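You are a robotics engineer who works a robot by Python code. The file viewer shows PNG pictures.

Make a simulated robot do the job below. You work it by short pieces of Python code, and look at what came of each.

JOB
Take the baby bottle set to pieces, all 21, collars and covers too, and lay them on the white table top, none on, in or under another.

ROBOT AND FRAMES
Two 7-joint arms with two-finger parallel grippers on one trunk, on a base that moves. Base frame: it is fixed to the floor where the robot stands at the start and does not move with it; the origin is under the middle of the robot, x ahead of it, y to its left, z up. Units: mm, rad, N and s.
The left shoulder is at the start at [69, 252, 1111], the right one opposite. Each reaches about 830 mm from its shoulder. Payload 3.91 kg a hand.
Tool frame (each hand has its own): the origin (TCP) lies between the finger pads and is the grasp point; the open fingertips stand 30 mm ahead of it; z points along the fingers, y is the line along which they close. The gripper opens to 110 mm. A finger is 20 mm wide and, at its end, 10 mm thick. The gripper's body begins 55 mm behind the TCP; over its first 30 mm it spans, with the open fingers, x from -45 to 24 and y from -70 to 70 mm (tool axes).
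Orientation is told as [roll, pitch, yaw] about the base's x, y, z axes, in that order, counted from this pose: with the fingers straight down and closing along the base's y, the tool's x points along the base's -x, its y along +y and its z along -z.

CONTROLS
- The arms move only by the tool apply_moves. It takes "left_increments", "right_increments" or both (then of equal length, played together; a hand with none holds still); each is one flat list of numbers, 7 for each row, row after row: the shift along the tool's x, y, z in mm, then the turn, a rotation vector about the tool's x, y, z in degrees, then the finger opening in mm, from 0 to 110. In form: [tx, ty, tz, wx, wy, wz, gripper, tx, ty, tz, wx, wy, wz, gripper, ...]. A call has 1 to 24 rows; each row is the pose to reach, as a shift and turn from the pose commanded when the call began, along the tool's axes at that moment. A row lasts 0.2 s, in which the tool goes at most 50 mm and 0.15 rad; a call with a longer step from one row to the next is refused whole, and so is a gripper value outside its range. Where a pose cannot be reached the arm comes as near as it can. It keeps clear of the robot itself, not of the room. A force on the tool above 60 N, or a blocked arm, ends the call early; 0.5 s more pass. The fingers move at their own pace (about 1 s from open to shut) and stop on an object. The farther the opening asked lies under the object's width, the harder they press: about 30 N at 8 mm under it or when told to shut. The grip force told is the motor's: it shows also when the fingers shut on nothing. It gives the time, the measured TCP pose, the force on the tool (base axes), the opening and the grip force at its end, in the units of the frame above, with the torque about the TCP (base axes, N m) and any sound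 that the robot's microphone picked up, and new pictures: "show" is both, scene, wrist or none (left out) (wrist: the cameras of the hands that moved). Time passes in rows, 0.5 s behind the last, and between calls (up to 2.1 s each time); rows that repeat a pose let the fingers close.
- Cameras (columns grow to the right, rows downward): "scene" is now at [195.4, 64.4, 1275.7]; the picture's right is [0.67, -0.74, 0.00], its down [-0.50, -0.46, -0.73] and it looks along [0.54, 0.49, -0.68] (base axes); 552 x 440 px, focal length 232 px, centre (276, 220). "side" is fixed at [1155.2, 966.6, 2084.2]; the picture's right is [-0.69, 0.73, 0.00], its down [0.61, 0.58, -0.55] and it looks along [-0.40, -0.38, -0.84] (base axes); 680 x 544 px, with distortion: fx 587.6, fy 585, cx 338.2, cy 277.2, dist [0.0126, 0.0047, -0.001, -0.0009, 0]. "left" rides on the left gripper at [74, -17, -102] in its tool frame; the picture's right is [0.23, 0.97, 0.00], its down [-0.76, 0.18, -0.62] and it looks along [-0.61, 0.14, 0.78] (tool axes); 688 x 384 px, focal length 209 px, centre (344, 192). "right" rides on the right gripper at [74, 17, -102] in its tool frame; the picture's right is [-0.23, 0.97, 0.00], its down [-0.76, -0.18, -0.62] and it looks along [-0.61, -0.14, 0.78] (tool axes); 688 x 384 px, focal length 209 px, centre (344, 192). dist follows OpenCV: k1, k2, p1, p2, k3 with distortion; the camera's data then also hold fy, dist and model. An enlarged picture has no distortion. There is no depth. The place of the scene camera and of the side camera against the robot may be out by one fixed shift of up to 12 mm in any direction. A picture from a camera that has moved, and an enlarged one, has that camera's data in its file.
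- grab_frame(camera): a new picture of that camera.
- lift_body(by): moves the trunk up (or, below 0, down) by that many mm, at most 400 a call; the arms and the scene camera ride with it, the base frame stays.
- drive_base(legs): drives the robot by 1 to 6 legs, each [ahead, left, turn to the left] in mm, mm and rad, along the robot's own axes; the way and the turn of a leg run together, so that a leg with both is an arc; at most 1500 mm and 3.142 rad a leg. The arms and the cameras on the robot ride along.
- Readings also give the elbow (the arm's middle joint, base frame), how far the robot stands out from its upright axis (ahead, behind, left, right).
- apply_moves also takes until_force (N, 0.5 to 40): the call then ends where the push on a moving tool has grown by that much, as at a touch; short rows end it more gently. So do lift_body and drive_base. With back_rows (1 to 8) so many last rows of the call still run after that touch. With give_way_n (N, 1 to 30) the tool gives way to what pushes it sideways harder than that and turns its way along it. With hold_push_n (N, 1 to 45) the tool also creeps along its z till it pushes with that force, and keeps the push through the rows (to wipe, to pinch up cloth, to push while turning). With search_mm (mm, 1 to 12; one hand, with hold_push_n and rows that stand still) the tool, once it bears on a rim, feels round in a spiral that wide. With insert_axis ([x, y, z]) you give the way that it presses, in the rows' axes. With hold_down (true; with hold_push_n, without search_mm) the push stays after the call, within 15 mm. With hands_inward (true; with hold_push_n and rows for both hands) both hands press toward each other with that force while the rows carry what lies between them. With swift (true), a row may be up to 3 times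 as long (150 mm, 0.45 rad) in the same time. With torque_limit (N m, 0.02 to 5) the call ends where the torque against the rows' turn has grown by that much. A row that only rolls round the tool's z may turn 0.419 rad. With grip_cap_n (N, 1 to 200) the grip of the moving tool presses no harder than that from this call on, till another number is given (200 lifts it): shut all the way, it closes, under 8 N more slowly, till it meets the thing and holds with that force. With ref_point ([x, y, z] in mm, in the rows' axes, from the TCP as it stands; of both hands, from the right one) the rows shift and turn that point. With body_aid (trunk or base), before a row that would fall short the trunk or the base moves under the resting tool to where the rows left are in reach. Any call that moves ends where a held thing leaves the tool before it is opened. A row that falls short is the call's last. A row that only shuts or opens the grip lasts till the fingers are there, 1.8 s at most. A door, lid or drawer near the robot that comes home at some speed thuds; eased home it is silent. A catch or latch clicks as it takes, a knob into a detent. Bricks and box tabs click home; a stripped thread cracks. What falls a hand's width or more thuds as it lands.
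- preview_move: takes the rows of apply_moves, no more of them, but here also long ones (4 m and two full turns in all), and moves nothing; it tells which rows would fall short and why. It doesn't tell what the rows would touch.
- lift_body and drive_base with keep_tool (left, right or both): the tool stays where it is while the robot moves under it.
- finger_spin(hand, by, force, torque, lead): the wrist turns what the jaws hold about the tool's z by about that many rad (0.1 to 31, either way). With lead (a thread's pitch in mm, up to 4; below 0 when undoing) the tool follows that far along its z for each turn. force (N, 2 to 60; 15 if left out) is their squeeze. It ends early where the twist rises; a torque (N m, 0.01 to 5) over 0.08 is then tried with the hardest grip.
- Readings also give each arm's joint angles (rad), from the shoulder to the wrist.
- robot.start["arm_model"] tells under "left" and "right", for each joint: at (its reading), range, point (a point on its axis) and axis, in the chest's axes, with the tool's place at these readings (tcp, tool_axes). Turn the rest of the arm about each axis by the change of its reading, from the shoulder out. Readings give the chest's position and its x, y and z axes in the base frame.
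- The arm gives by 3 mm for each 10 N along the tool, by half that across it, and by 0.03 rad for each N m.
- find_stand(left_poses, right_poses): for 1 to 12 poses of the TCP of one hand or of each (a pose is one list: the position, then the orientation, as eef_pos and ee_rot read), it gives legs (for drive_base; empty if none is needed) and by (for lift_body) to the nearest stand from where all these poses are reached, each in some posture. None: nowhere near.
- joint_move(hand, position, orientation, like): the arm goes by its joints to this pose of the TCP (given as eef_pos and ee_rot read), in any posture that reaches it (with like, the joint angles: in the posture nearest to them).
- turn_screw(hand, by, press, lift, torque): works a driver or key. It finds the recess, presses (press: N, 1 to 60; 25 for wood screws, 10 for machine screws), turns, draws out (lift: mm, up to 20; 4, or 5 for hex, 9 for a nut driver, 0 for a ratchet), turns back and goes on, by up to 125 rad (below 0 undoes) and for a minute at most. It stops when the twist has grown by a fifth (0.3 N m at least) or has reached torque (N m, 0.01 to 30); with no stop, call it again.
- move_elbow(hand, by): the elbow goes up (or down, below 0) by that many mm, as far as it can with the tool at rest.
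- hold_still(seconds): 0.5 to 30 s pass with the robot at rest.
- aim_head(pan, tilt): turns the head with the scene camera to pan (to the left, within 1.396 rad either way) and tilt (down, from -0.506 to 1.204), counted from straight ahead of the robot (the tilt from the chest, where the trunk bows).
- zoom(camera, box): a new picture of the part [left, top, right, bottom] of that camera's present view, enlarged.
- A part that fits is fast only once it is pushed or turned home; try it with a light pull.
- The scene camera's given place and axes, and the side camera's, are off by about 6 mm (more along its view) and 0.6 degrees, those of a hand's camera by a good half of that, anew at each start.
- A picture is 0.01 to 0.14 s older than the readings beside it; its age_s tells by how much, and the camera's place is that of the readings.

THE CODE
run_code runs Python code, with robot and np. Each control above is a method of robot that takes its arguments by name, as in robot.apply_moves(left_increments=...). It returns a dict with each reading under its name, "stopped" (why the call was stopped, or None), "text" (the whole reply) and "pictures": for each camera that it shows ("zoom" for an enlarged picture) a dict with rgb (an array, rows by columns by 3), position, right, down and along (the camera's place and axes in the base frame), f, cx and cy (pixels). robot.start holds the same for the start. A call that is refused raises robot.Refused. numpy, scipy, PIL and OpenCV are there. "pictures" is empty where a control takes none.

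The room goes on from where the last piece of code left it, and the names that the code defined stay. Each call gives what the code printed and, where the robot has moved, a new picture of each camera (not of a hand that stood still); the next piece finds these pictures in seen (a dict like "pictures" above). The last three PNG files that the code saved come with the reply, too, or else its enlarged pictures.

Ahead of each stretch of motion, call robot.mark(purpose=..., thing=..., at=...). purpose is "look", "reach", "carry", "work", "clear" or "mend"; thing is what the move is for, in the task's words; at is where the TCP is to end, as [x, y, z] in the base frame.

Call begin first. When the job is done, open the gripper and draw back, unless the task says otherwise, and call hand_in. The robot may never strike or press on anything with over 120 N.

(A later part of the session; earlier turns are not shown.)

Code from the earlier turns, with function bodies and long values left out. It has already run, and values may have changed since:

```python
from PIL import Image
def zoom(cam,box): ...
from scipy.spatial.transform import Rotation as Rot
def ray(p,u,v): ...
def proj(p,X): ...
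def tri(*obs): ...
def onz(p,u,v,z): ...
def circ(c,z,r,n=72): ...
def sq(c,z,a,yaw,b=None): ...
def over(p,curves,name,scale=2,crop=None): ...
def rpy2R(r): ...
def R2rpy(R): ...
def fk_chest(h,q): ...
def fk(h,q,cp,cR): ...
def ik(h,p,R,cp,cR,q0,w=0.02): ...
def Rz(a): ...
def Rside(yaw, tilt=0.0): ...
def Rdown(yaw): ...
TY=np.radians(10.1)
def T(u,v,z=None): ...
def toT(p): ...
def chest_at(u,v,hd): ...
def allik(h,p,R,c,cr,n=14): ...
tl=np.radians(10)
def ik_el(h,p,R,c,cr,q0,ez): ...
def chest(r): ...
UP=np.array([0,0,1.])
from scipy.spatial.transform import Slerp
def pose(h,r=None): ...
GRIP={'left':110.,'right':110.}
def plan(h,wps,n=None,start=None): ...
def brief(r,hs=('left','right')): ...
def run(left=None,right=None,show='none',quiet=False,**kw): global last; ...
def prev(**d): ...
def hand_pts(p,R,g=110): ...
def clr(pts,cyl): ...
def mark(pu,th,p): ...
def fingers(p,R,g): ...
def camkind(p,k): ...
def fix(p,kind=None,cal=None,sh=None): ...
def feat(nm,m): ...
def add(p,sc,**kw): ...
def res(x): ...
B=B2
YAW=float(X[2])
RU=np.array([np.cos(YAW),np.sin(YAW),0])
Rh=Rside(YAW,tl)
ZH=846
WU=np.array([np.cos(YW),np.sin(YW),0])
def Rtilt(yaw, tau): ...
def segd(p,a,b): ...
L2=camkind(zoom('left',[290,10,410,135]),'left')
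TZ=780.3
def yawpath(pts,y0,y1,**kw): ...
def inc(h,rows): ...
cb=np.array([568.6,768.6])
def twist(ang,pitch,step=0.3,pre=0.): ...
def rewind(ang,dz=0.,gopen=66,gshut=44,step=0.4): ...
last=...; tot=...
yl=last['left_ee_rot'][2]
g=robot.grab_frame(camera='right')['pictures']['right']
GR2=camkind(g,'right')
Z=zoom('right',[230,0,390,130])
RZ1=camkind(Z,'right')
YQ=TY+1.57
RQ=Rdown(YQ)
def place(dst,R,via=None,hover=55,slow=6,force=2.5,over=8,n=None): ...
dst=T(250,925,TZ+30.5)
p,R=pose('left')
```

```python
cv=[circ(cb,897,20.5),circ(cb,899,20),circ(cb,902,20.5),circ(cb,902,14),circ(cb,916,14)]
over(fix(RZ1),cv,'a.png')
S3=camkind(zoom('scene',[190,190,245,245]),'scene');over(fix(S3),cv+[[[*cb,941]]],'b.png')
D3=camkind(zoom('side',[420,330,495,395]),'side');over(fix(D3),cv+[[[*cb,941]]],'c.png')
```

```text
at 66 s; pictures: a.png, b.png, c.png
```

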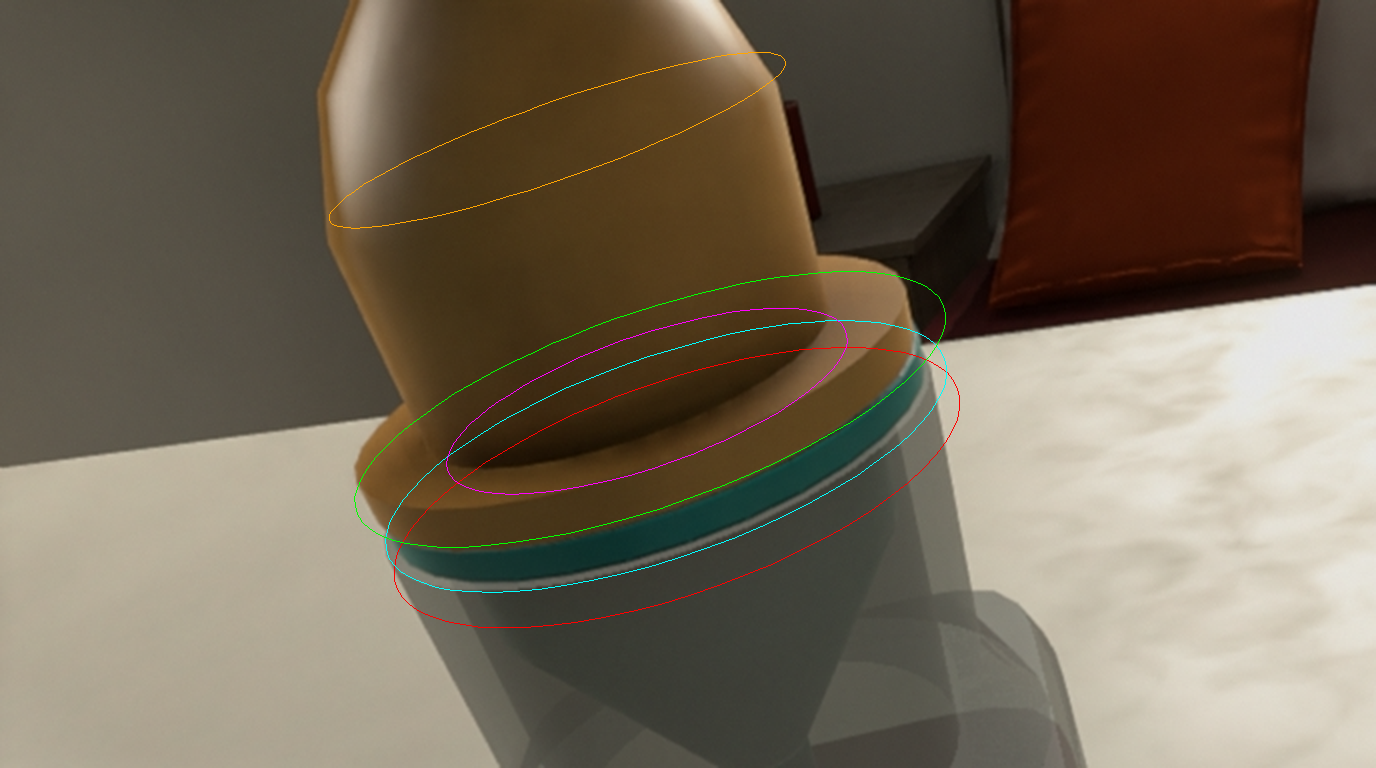

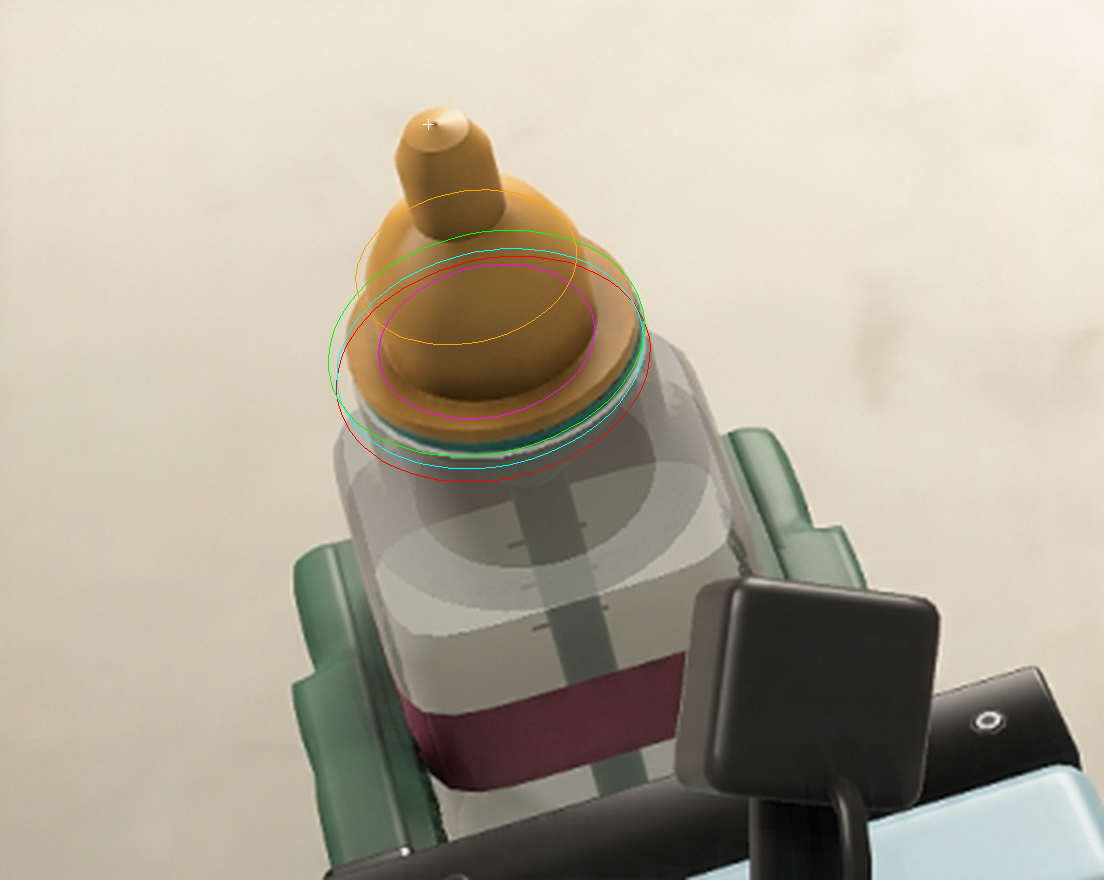

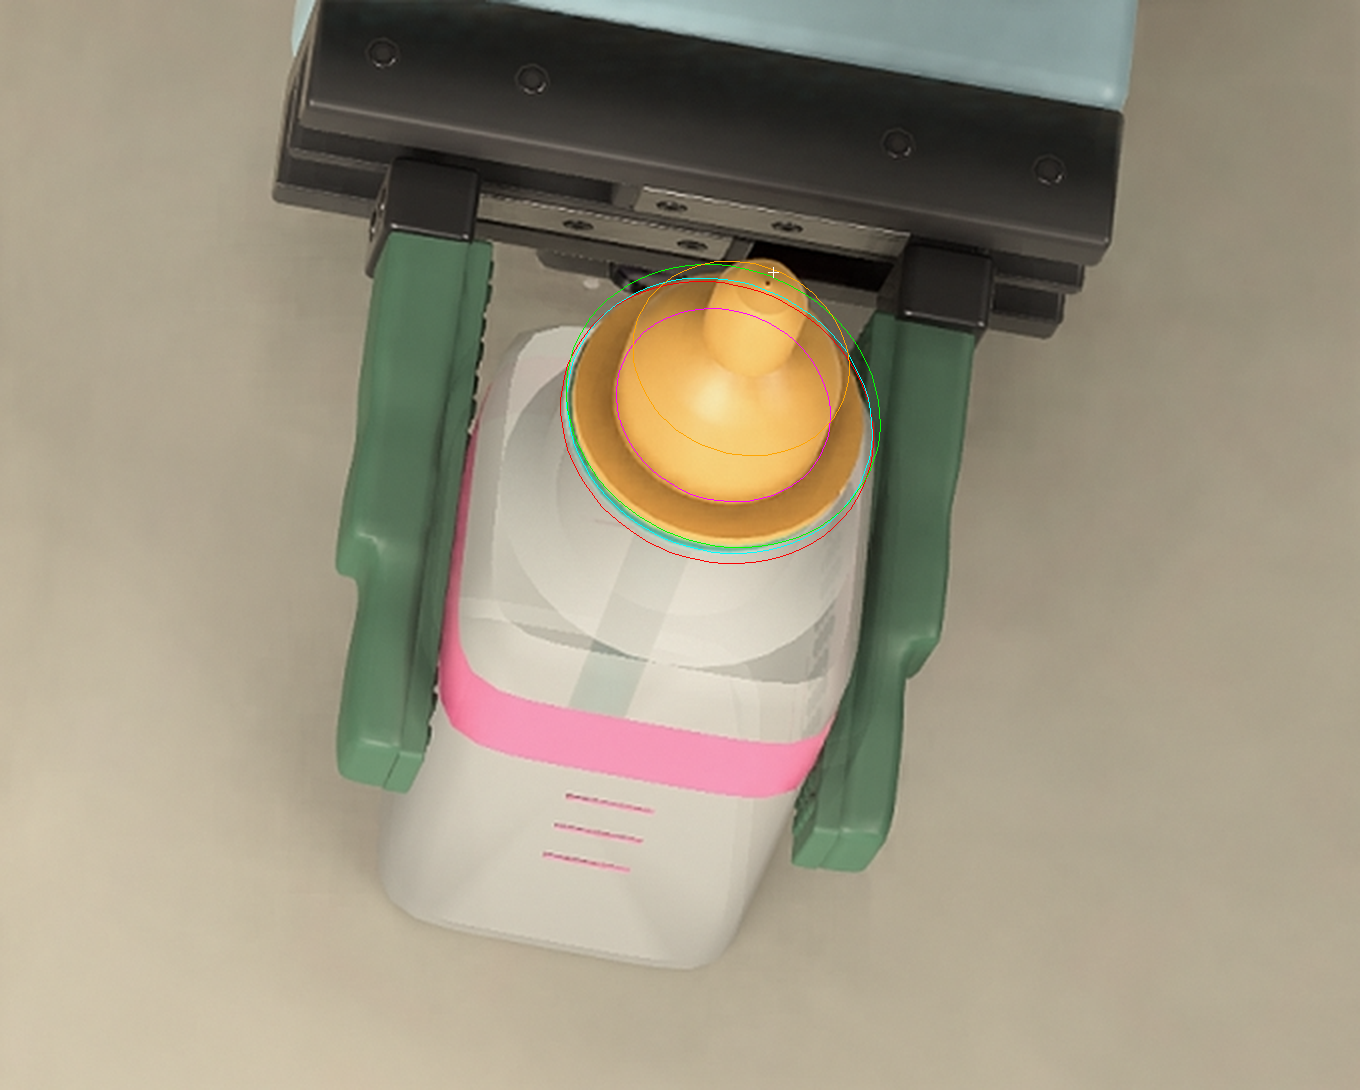

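```python
def go(h='left',wps=None,tail=(),**kw):
    rows=plan(h,wps)+list(tail)
    t=robot.preview_move(**{h+'_increments':inc(h,rows)})['text']
    assert 'every row is in reach' in t,t
    return run(**{h:rows},**kw)
def release(g,th,up=60):
    p,R=pose('left');mark('clear',th,p+UP*up);run(left=[(p,R,g)],quiet=True);return p
p=release(68,'pink collar')
gt=np.r_[cb,936.5]
mark('reach','pink teat',gt)
go('left',[dict(p=p+UP*60,R=RQ,r=30),dict(p=T(215,700,985),r=60,g=50),dict(p=gt+UP*55,r=30,g=46),dict(p=gt+UP*15,v=28,r=0),dict(p=gt,v=12)],tail=[(gt,RQ,46),(gt,RQ,23)])
mark('carry','pink teat',T(175,915,816))
go('left',[dict(p=gt+UP*36,R=RQ,v=6)],until_force=8)
RZ2=camkind(zoom('right',[230,0,390,130]),'right')
```

```text
t=70.1 left [566.7 767.1 934.5] T [201.6 585.8] rot [-0.005, 0.0, 1.747] F [-0.6, -0.7, -0.8] M [-0.02, -0.01, -0.01] gap 26.5 12.1 q [ 1.96  0.48 -1.37  1.59  1.47 -1.72  2.66] el [ 35. 844.] 1081.4
  > left joints allow a turn about the tool's z of: [5.585, -0.349]
t=72.0 left [568.7 769.3 973.2] T [203.9 587.6] rot [0.002, 0.0, 1.747] F [-0.2, 0.3, 0.5] M [-0.01, -0.01, -0.01] gap 26.5 11.4 q [ 2.01  0.47 -1.33  1.56  1.51 -1.78  2.65] el [ 37. 835.] 1096.9
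  > left joints allow a turn about the tool's z of: [5.585, -0.349]
at 72 s; pictures: scene, left, side, 088_zoom.png
```

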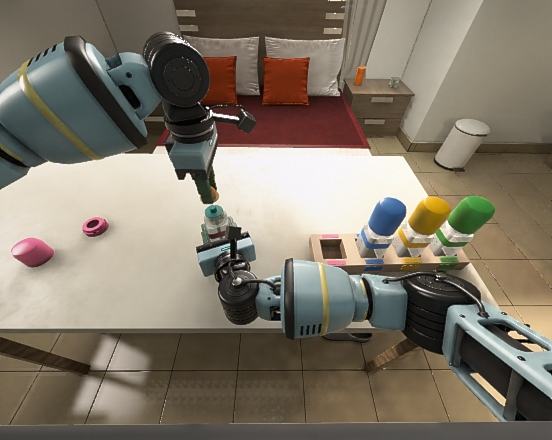

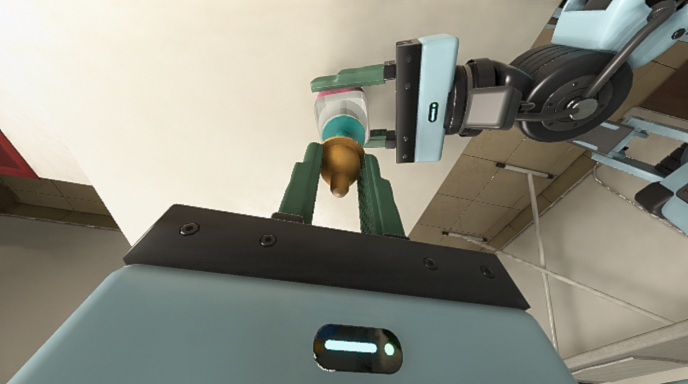

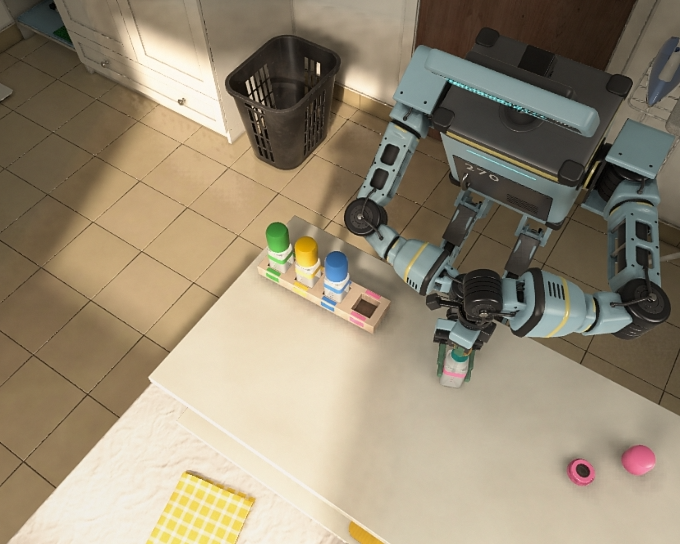

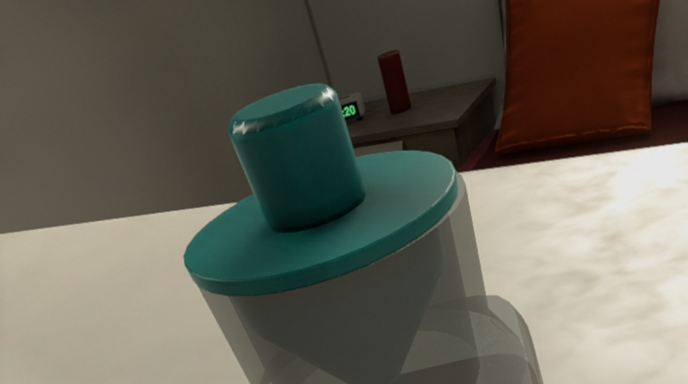

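```python
COL={'pink':930,'blue':855,'yellow':780,'green':705}
dst=T(60,COL['pink'],TZ+34)
mark('carry','pink teat',dst)
place(dst,RQ,via=[dict(p=T(175,665,968),r=60)])
def zon(p,u,v,c):
    o,d=ray(p,u,v);t=((c-o[:2])@d[:2])/(d[:2]@d[:2]);return o+t*d
print('tube tip',zon(fix(GR2),706/2,430/2,cb),zon(fix(L2),712/2,170/2,cb))
print('knob top',zon(fix(RZ2),280,103,cb),'knob base',zon(fix(RZ2),316,210,cb))
cv=[circ(cb,899,19.5),circ(cb,901,19.5),circ(cb,901,7),circ(cb,914,7)]
over(fix(RZ2),cv,'a.png')
D4=camkind(zoom('side',[420,330,495,395]),'side');over(fix(D4),cv,'c.png')
```

```text
STOPPED: stopped in row 5 (left hand): the force on the tool changed by as much as was asked; the commanded pose now lies on the row's line, as far along as the tool got
t=76.2 left [ 367.7 1082.3  813.4] T [ 60.9 931. ] rot [0.004, 0.0, 1.747] F [-0.1, -0.4, -0.1] M [-0.01, -0.03, 0.01] gap 26.5 11.9 q [ 1.59  1.46 -1.39  1.93  1.41 -1.31  2.06] el [-215. 1043.] 1089.0
  > left joints allow a turn about the tool's z of: [5.061, -0.873]
  > stopped in row 5 (left hand): the force on the tool changed by as much as was asked; the commanded pose now lies on the row's line, as far along as the tool got
tube tip [568.29 768.92 797.41] [567.28 766.04 800.05]
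knob top [567.7  769.51 912.88] knob base [567.53 769.68 900.82]
at 76 s; pictures: scene, left, side, a.png, c.png
```

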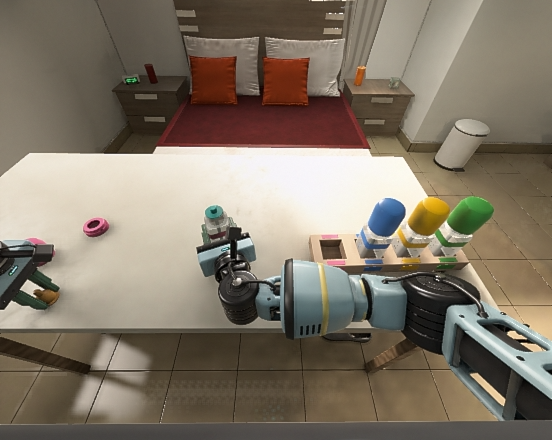

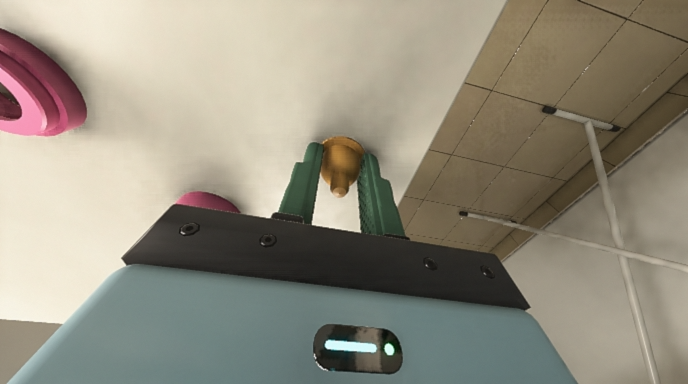

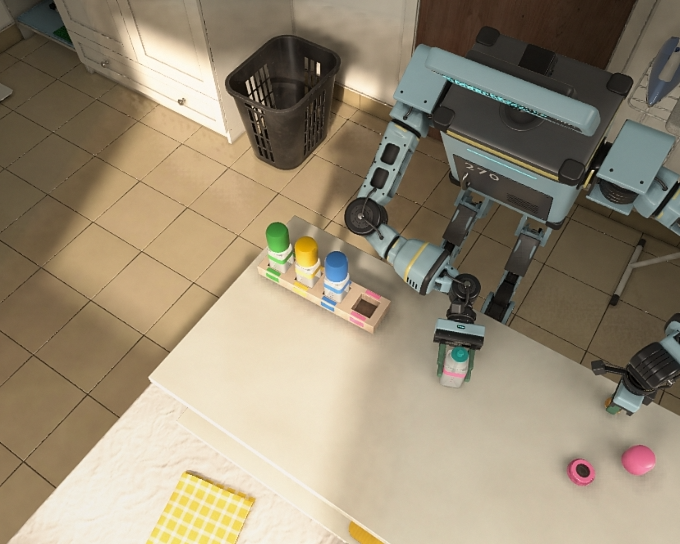

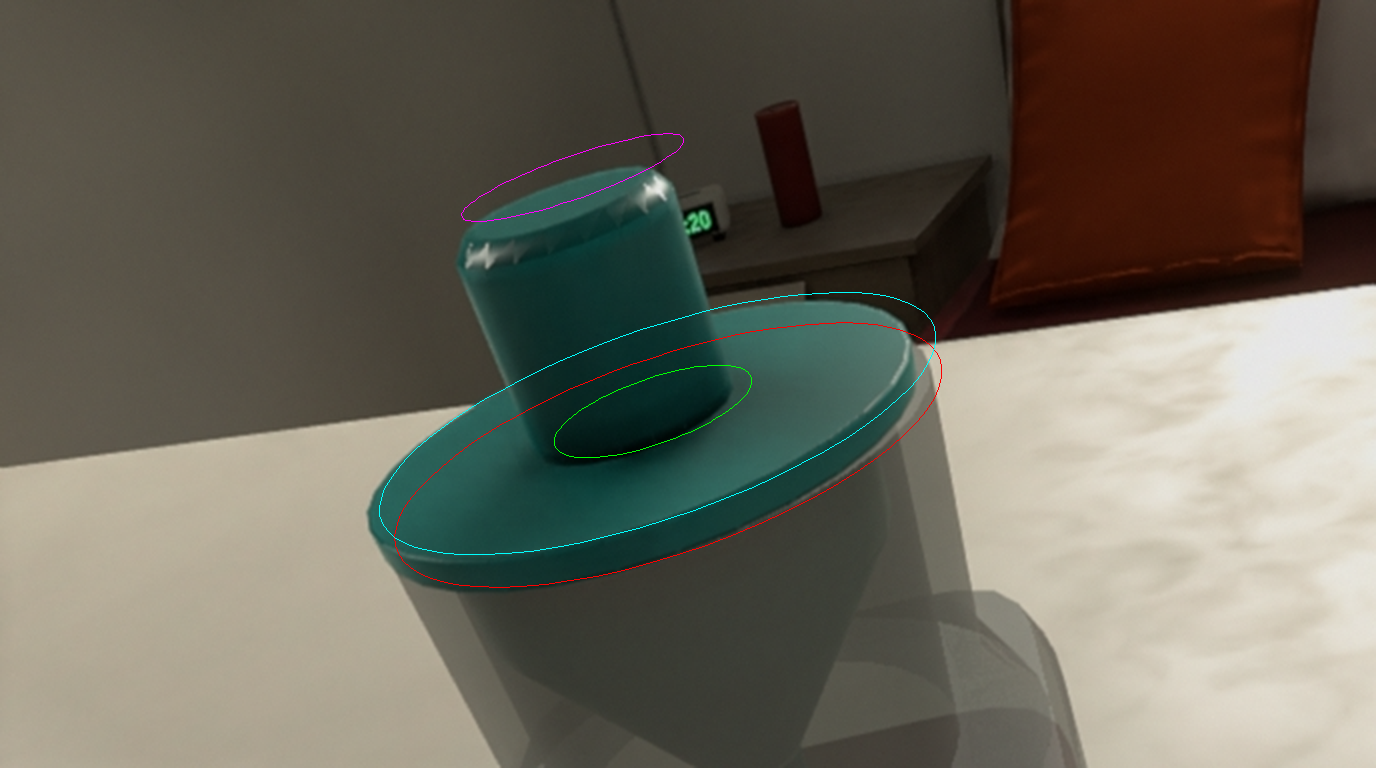

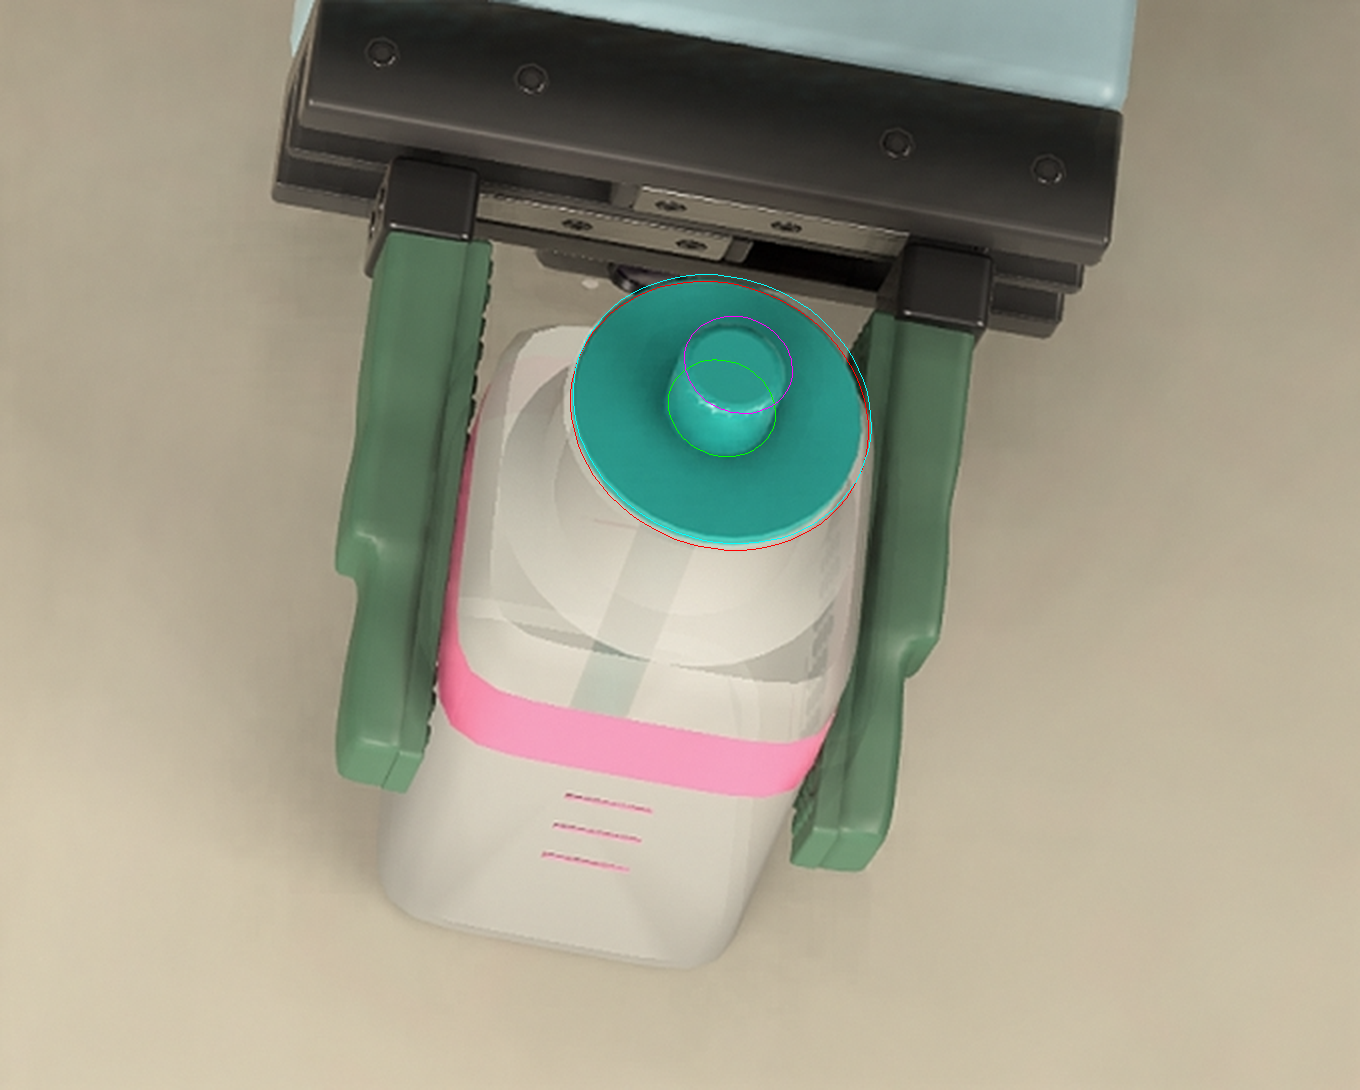

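```python
p=release(44,'pink teat')
Rv=Rtilt(YQ,-np.radians(40))
def vent_tcp(cb,z=901.8): return np.r_[cb,z]-Rv@np.array([-10,0,30.])
gv=vent_tcp(cb+np.array([-.4,.3]))
mark('reach','pink vent',gv)
go('left',[dict(p=p+UP*55,R=RQ,r=30),dict(p=T(160,720,965),R=Rtilt(YQ,-.45),r=60,g=34),dict(p=gv+UP*36,R=Rv,r=20,g=30),dict(p=gv+UP*12,v=16)])
RZ3=camkind(zoom('right',[200,0,400,140]),'right');L5=camkind(zoom('left',[270,70,420,200]),'left')
p,R=pose('left');cv=[circ(cb,901,19.5),circ(cb,901,7),circ(cb,913,7)]+fingers(p,R,30)
over(fix(RZ3),cv,'a.png');over(fix(L5),cv,'b.png')
```

```text
t=79.6 left [566.  776.1 943.3] T [202.4 594.8] rot [-0.004, 0.693, 1.736] F [-0.2, -0.7, 0.5] M [0.03, 0.01, 0.02] gap 30.0 0.0 q [ 1.73  0.75 -1.16  1.66  1.81 -1.25  2.36] el [-21. 922.] 1039.7
  > left joints allow a turn about the tool's z of: [5.236, -0.698]
at 80 s; pictures: scene, left, side, a.png, b.png
```

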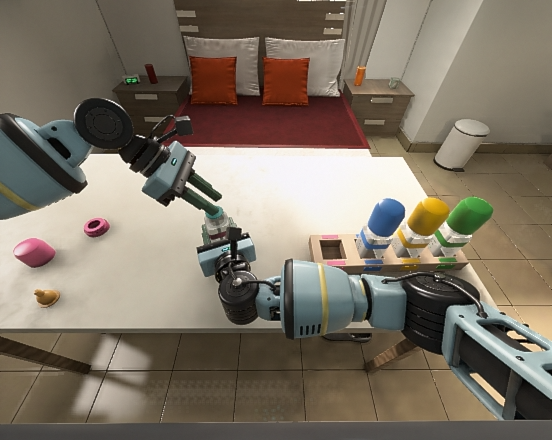

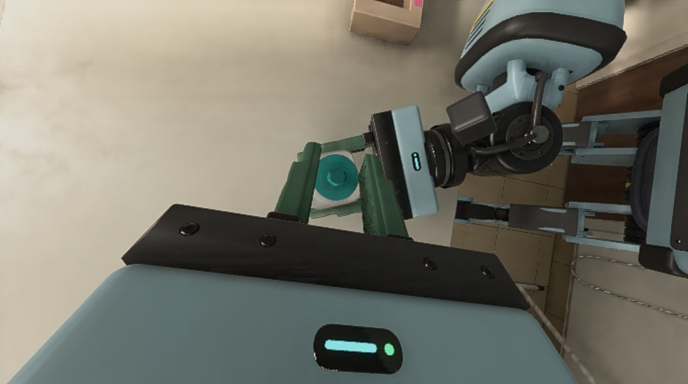

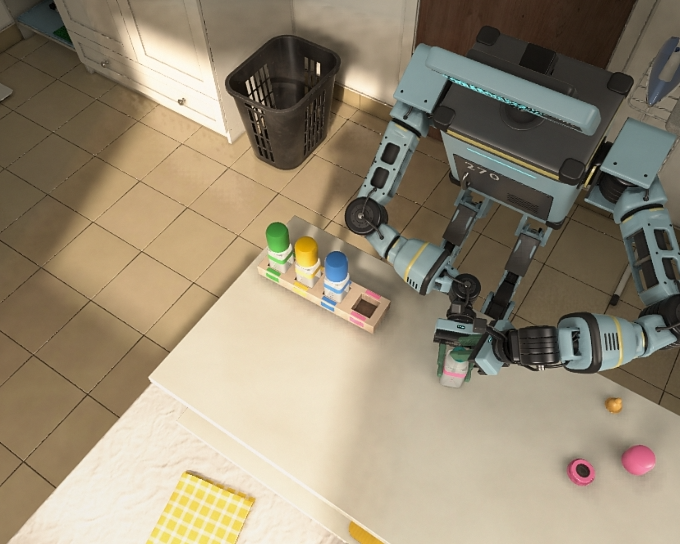

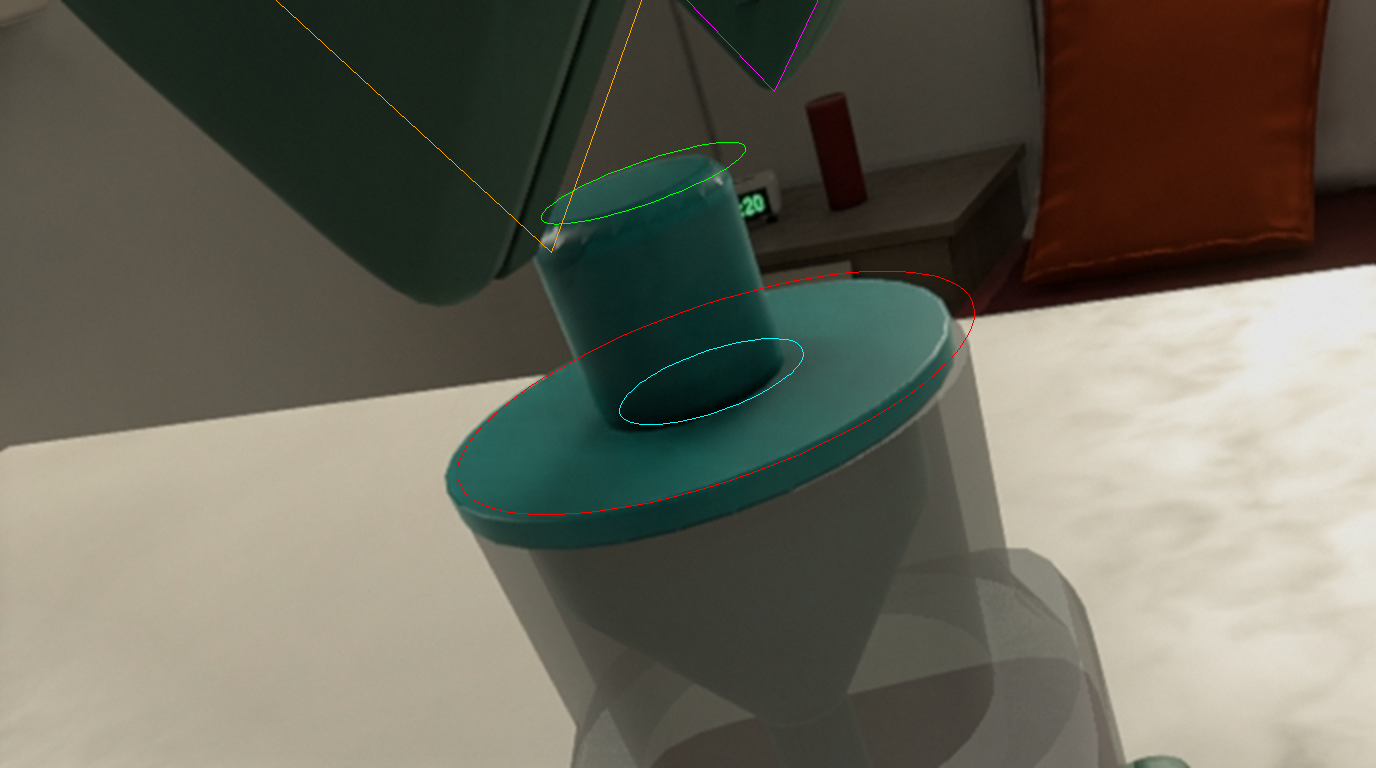

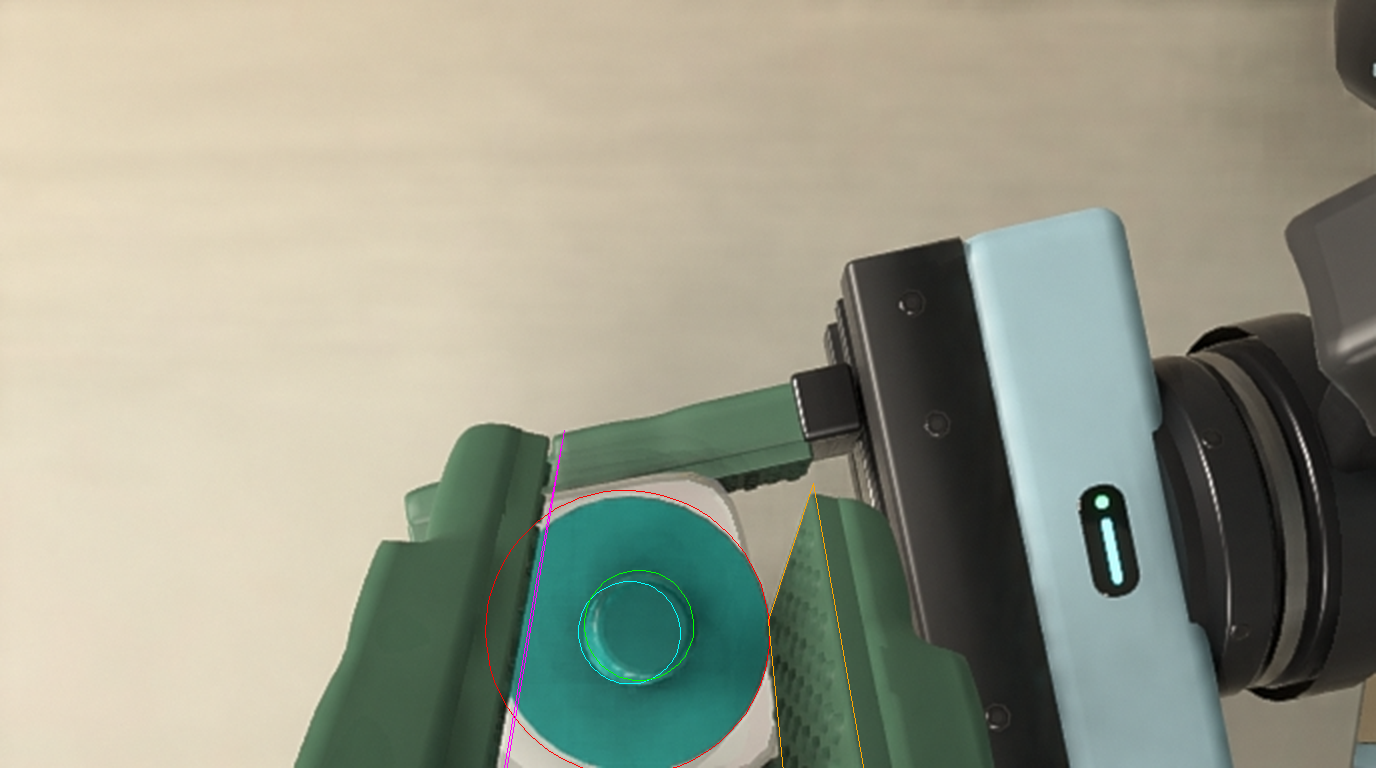

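```python
go('left',[dict(p=gv,R=Rv,v=6)],tail=[(gv,Rv,30),(gv,Rv,6)])
pg,Rg=pose('left')
RZ4=camkind(zoom('right',[200,0,400,140]),'right')
mark('carry','pink vent',T(95,918,820))
go('left',[dict(p=gv+UP*20,R=Rv,v=6)],until_force=6)
assert not last['stopped']
go('left',[dict(p=gv+UP*122,R=Rv,v=26)])
```

```text
t=81.5 left [564.1 782.5 930.8] T [201.7 601.4] rot [-0.007, 0.706, 1.744] F [-0.6, 0.1, 1.9] M [-0.02, 0.03, -0.01] gap 12.5 20.9 q [ 1.7   0.76 -1.16  1.65  1.81 -1.22  2.33] el [-29. 927.] 1032.1
  > left joints allow a turn about the tool's z of: [5.236, -0.698]
t=82.7 left [566.7 778.5 951.2] T [203.6 597.1] rot [0.006, 0.692, 1.752] F [0.3, -0.3, 0.1] M [0.03, -0.01, -0.02] gap 12.5 21.2 q [ 1.74  0.75 -1.15  1.65  1.82 -1.26  2.37] el [-22. 918.] 1041.1
  > left joints allow a turn about the tool's z of: [5.411, -0.698]
t=84.0 left [ 567.2  781.7 1052.6] T [204.6 600.1] rot [-0.003, 0.701, 1.747] F [0.0, 1.2, 0.4] M [-0.02, 0.01, 0.0] gap 12.5 21.3 q [ 1.92  0.73 -1.1   1.62  1.92 -1.4   2.46] el [ -9. 915.] 1085.2
  > left joints allow a turn about the tool's z of: [5.411, -0.524]
at 84 s; pictures: scene, left, side, 103_zoom.png
```

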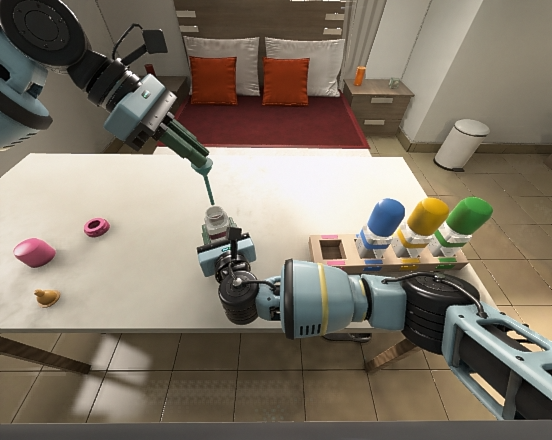

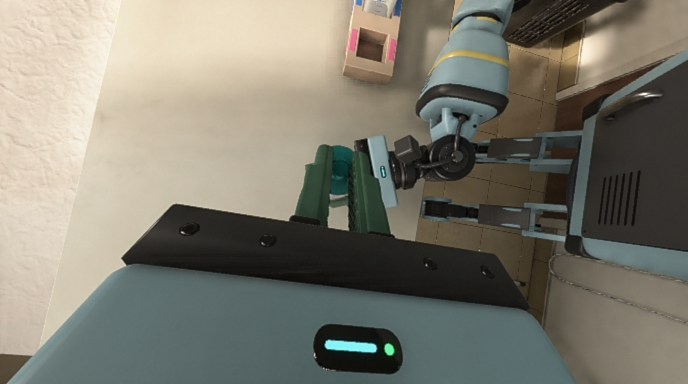

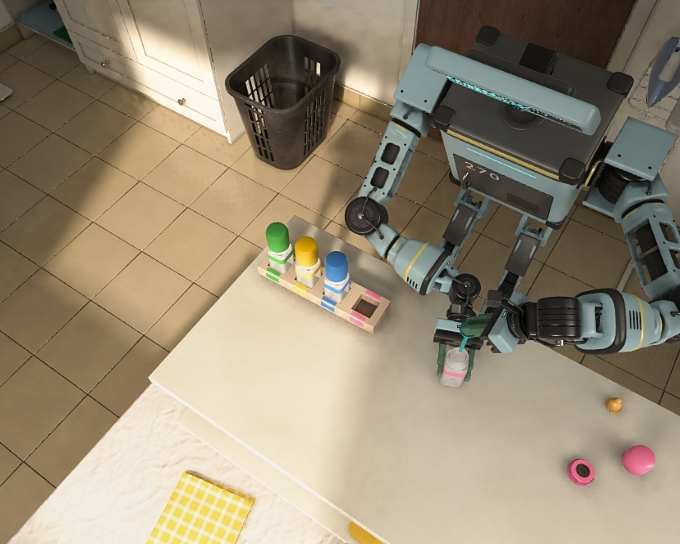

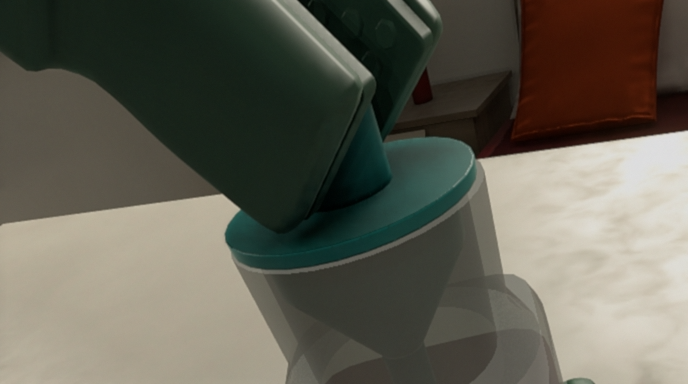

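```python
CMD={h:pose(h) for h in ('left','right')}
CMD['left']=(gv+UP*122+np.array([.3,.3,0]),Rv)
def meas(h,r=None):
    r=r or last
    return np.array(r[h+'_eef_pos'],float),rpy2R(r[h+'_ee_rot'])
def pose(h,r=None): return CMD[h][0].copy(),CMD[h][1].copy()
def blend(h,a=0.3):
    p,R=CMD[h];pm,Rm=meas(h)
    CMD[h]=(p+a*(pm-p),Rot.from_rotvec(a*Rot.from_matrix(Rm@R.T).as_rotvec()).as_matrix()@R)
def run(left=None,right=None,show='none',quiet=False,a=0.3,**kw):
    global last
    d={k:v for k,v in (('left',left),('right',right)) if v}
    N=max(len(v) for v in d.values())
    for k in d: d[k]=list(d[k])+[d[k][-1]]*(N-len(d[k]))
    assert N<=24,N
    last=robot.apply_moves(**{k+'_increments':inc(k,v) for k,v in d.items()},show=show,**kw)
    for k in d:
        GRIP[k]=d[k][-1][2]
        if last['stopped'] or 'out of reach' in last['text']:
            pm,Rm=meas(k);ps=np.array([CMD[k][0]]+[x[0] for x in d[k]]);best=None
            for i in range(N):
                v=ps[i+1]-ps[i];t=np.clip((pm-ps[i])@v/max(v@v,1e-9),0,1);q=ps[i]+t*v;e=np.linalg.norm(q-pm)
                if best is None or e<best[0]: best=(e,q,d[k][i][1])
            CMD[k]=(best[1],best[2]) if best[0]<5 else (pm,Rm)
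        else: CMD[k]=(np.array(d[k][-1][0]),d[k][-1][1])
        blend(k,a)
    if not quiet: brief(last,tuple(d))
    return last
def ok(**d):
    N=max(len(v) for v in d.values())
    t=robot.preview_move(**{k+'_increments':inc(k,list(v)+[v[-1]]*(N-len(v))) for k,v in d.items()})['text']
    assert 'every row is in reach' in t,t
def vent_model(cb,pg,Rg): return Rg.T@(np.r_[cb,900]-pg),Rg.T@np.array([0,0,-1.])
vd,va=vent_model(cb,pg,Rg);print(vd,va)
p,R=meas('left');S5=camkind(zoom('scene',[170,140,250,225]),'scene')
over(fix(S5),[[p+R@vd,p+R@(vd+103*va)],circ((p+R@vd)[:2],(p+R@vd)[2],19.3)],'a.png')
def lay_pose(u,v,yaw,vd,va):
    tau0=np.arctan2(-va[0],va[2])   # lean of the grasp
    Rl_=Rtilt(TY+yaw,np.radians(81.2)-tau0)
    return T(u,v,TZ+19.2)-Rl_@vd,Rl_
dst,Rlay=lay_pose(125,885,-.09,vd,va);print(toT(dst),dst[2],Rlay@va)
p,R=pose('left')
mid=Slerp([0,1],Rot.from_matrix([R,Rlay]))
ll=plan('left',[dict(p=T(170,740,1010),R=mid(.42).as_matrix(),r=60),dict(p=dst+UP*65,R=Rlay,r=40),dict(p=dst+UP*20,v=28,r=0),dict(p=dst+UP*6,v=14)])
print(len(ll),[(toT(p+R@(vd+103*va)).round().tolist(),round((p+R@(vd+103*va))[2])) for p,R,g in ll])
def grasp_pose(k): return np.r_[B[k],ZH]-5*RU
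pr,Rr_=pose('right');gb=grasp_pose('blue');pre=gb-66*RU+UP*8
rr=[(pr,Rr_,72)]+plan('right',[dict(p=pr-WU*85+UP*12,g=72,v=30,r=20),dict(p=T(85,370,862),R=Rside(YAW+.05,tl),r=40,g=72),dict(p=pre,R=Rh,g=72,v=35)],n=len(ll)-1)
rr=[(p,R,72) for p,R,g in rr]
cyl=[(B[k],32,957) for k in ('blue','yellow','green')]+[(cb,30,900)]
print(len(rr),[int(clr(hand_pts(p,R,g),cyl)) for p,R,g in rr])
ok(left=ll,right=rr)
```

```text
[-8.97 -1.81 32.84] [-0.65  0.01  0.76]
[ 97.04 889.34] 818.5197420096408 [ 0.98  0.09 -0.15]
18 [([209.0, 616.0], 912), ([214.0, 646.0], 907), ([219.0, 674.0], 903), ([224.0, 701.0], 899), ([230.0, 727.0], 897), ([234.0, 750.0], 893), ([238.0, 771.0], 890), ([241.0, 790.0], 885), ([243.0, 806.0], 880), ([243.0, 820.0], 875), ([243.0, 833.0], 870), ([241.0, 845.0], 865), ([239.0, 855.0], 861), ([235.0, 865.0], 856), ([230.0, 872.0], 850), ([227.0, 876.0], 831), ([226.0, 876.0], 804), ([226.0, 876.0], 790)]
18 [4, 5, 6, 16, 29, 39, 49, 64, 84, 108, 89, 64, 45, 28, 14, 9, 10, 21]
at 84 s; pictures: scene, side, a.png
```

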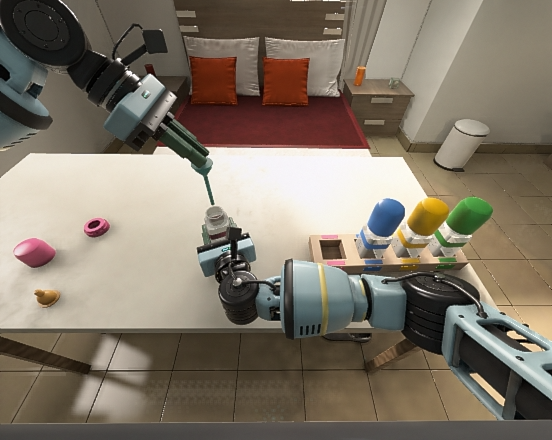

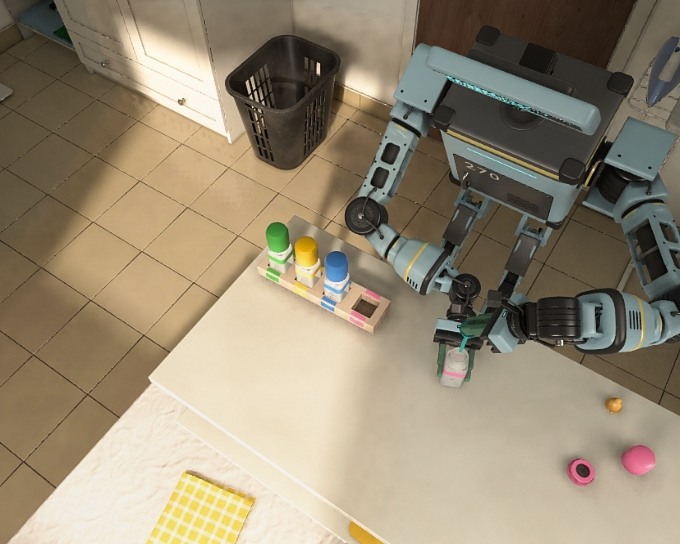

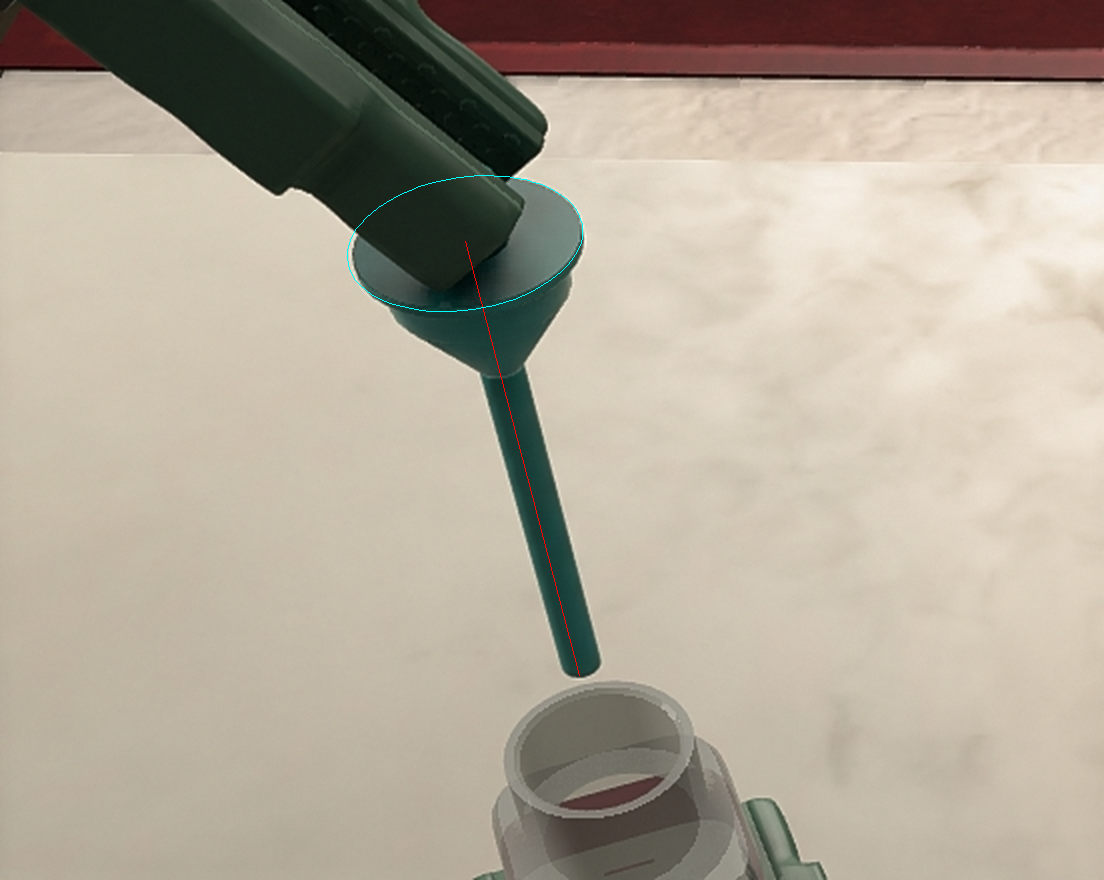

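```python
pre=gb-72*RU+UP*8
rr=[(pr,Rr_,72)]*3+plan('right',[dict(p=pr-WU*85+UP*12,g=72,v=30,r=20),dict(p=T(80,370,862),R=Rside(YAW+.05,tl),r=40,g=72),dict(p=pre,R=Rh,g=72,v=35)],n=len(ll)-3)
rr=[(p,R,72) for p,R,g in rr]
ok(left=ll,right=rr)
mark('carry','pink vent',dst)
run(left=ll,right=rr)
run(left=plan('left',[dict(p=dst-UP*7,R=Rlay,v=2)]),until_force=1.5)
L6=camkind(zoom('left',[230,30,460,230]),'left');S6=camkind(zoom('scene',[20,200,150,320]),'scene')
```

```text
t=88.0 left [ 410.2 1047.7  822.2] T [ 96.7 889.5] rot [0.001, -0.71, 0.085] F [-0.7, 0.3, 0.6] M [-0.01, -0.02, -0.02] gap 12.5 21.6 q [ 1.44  1.61 -1.47  2.2   0.59 -0.62  1.03] el [-259. 1051.] 1103.8
t=88.0 right [520.  404.1 854. ] T [ 91.9 236.6] rot [-0.003, 1.399, -2.93] F [0.4, -0.5, 0.1] M [-0.03, -0.03, 0.0] gap 72.1 0.0 q [ 1.27  1.04 -1.68  2.39 -0.74 -1.41 -1.38] el [-144.  -61.] 973.6
  > left joints allow a turn about the tool's z of: [4.014, -1.92]
  > right joints allow a turn about the tool's z of: [6.283, -2.094]
STOPPED: stopped in row 7 (left hand): the force on the tool changed by as much as was asked; the commanded pose now lies on the row's line, as far along as the tool got
t=89.9 left [ 411.5 1048.8  816.6] T [ 98.2 890.4] rot [0.001, -0.712, 0.085] F [-1.0, -0.9, -0.6] M [0.02, -0.12, 0.02] gap 12.5 21.2 q [ 1.42  1.6  -1.48  2.19  0.56 -0.61  1.05] el [-257. 1046.] 1103.9
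  > left joints allow a turn about the tool's z of: [4.014, -1.92]
  > stopped in row 7 (left hand): the force on the tool changed by as much as was asked; the commanded pose now lies on the row's line, as far along as the tool got
at 90 s; pictures: scene, right, left, side, 115_zoom.png, 116_zoom.png
```

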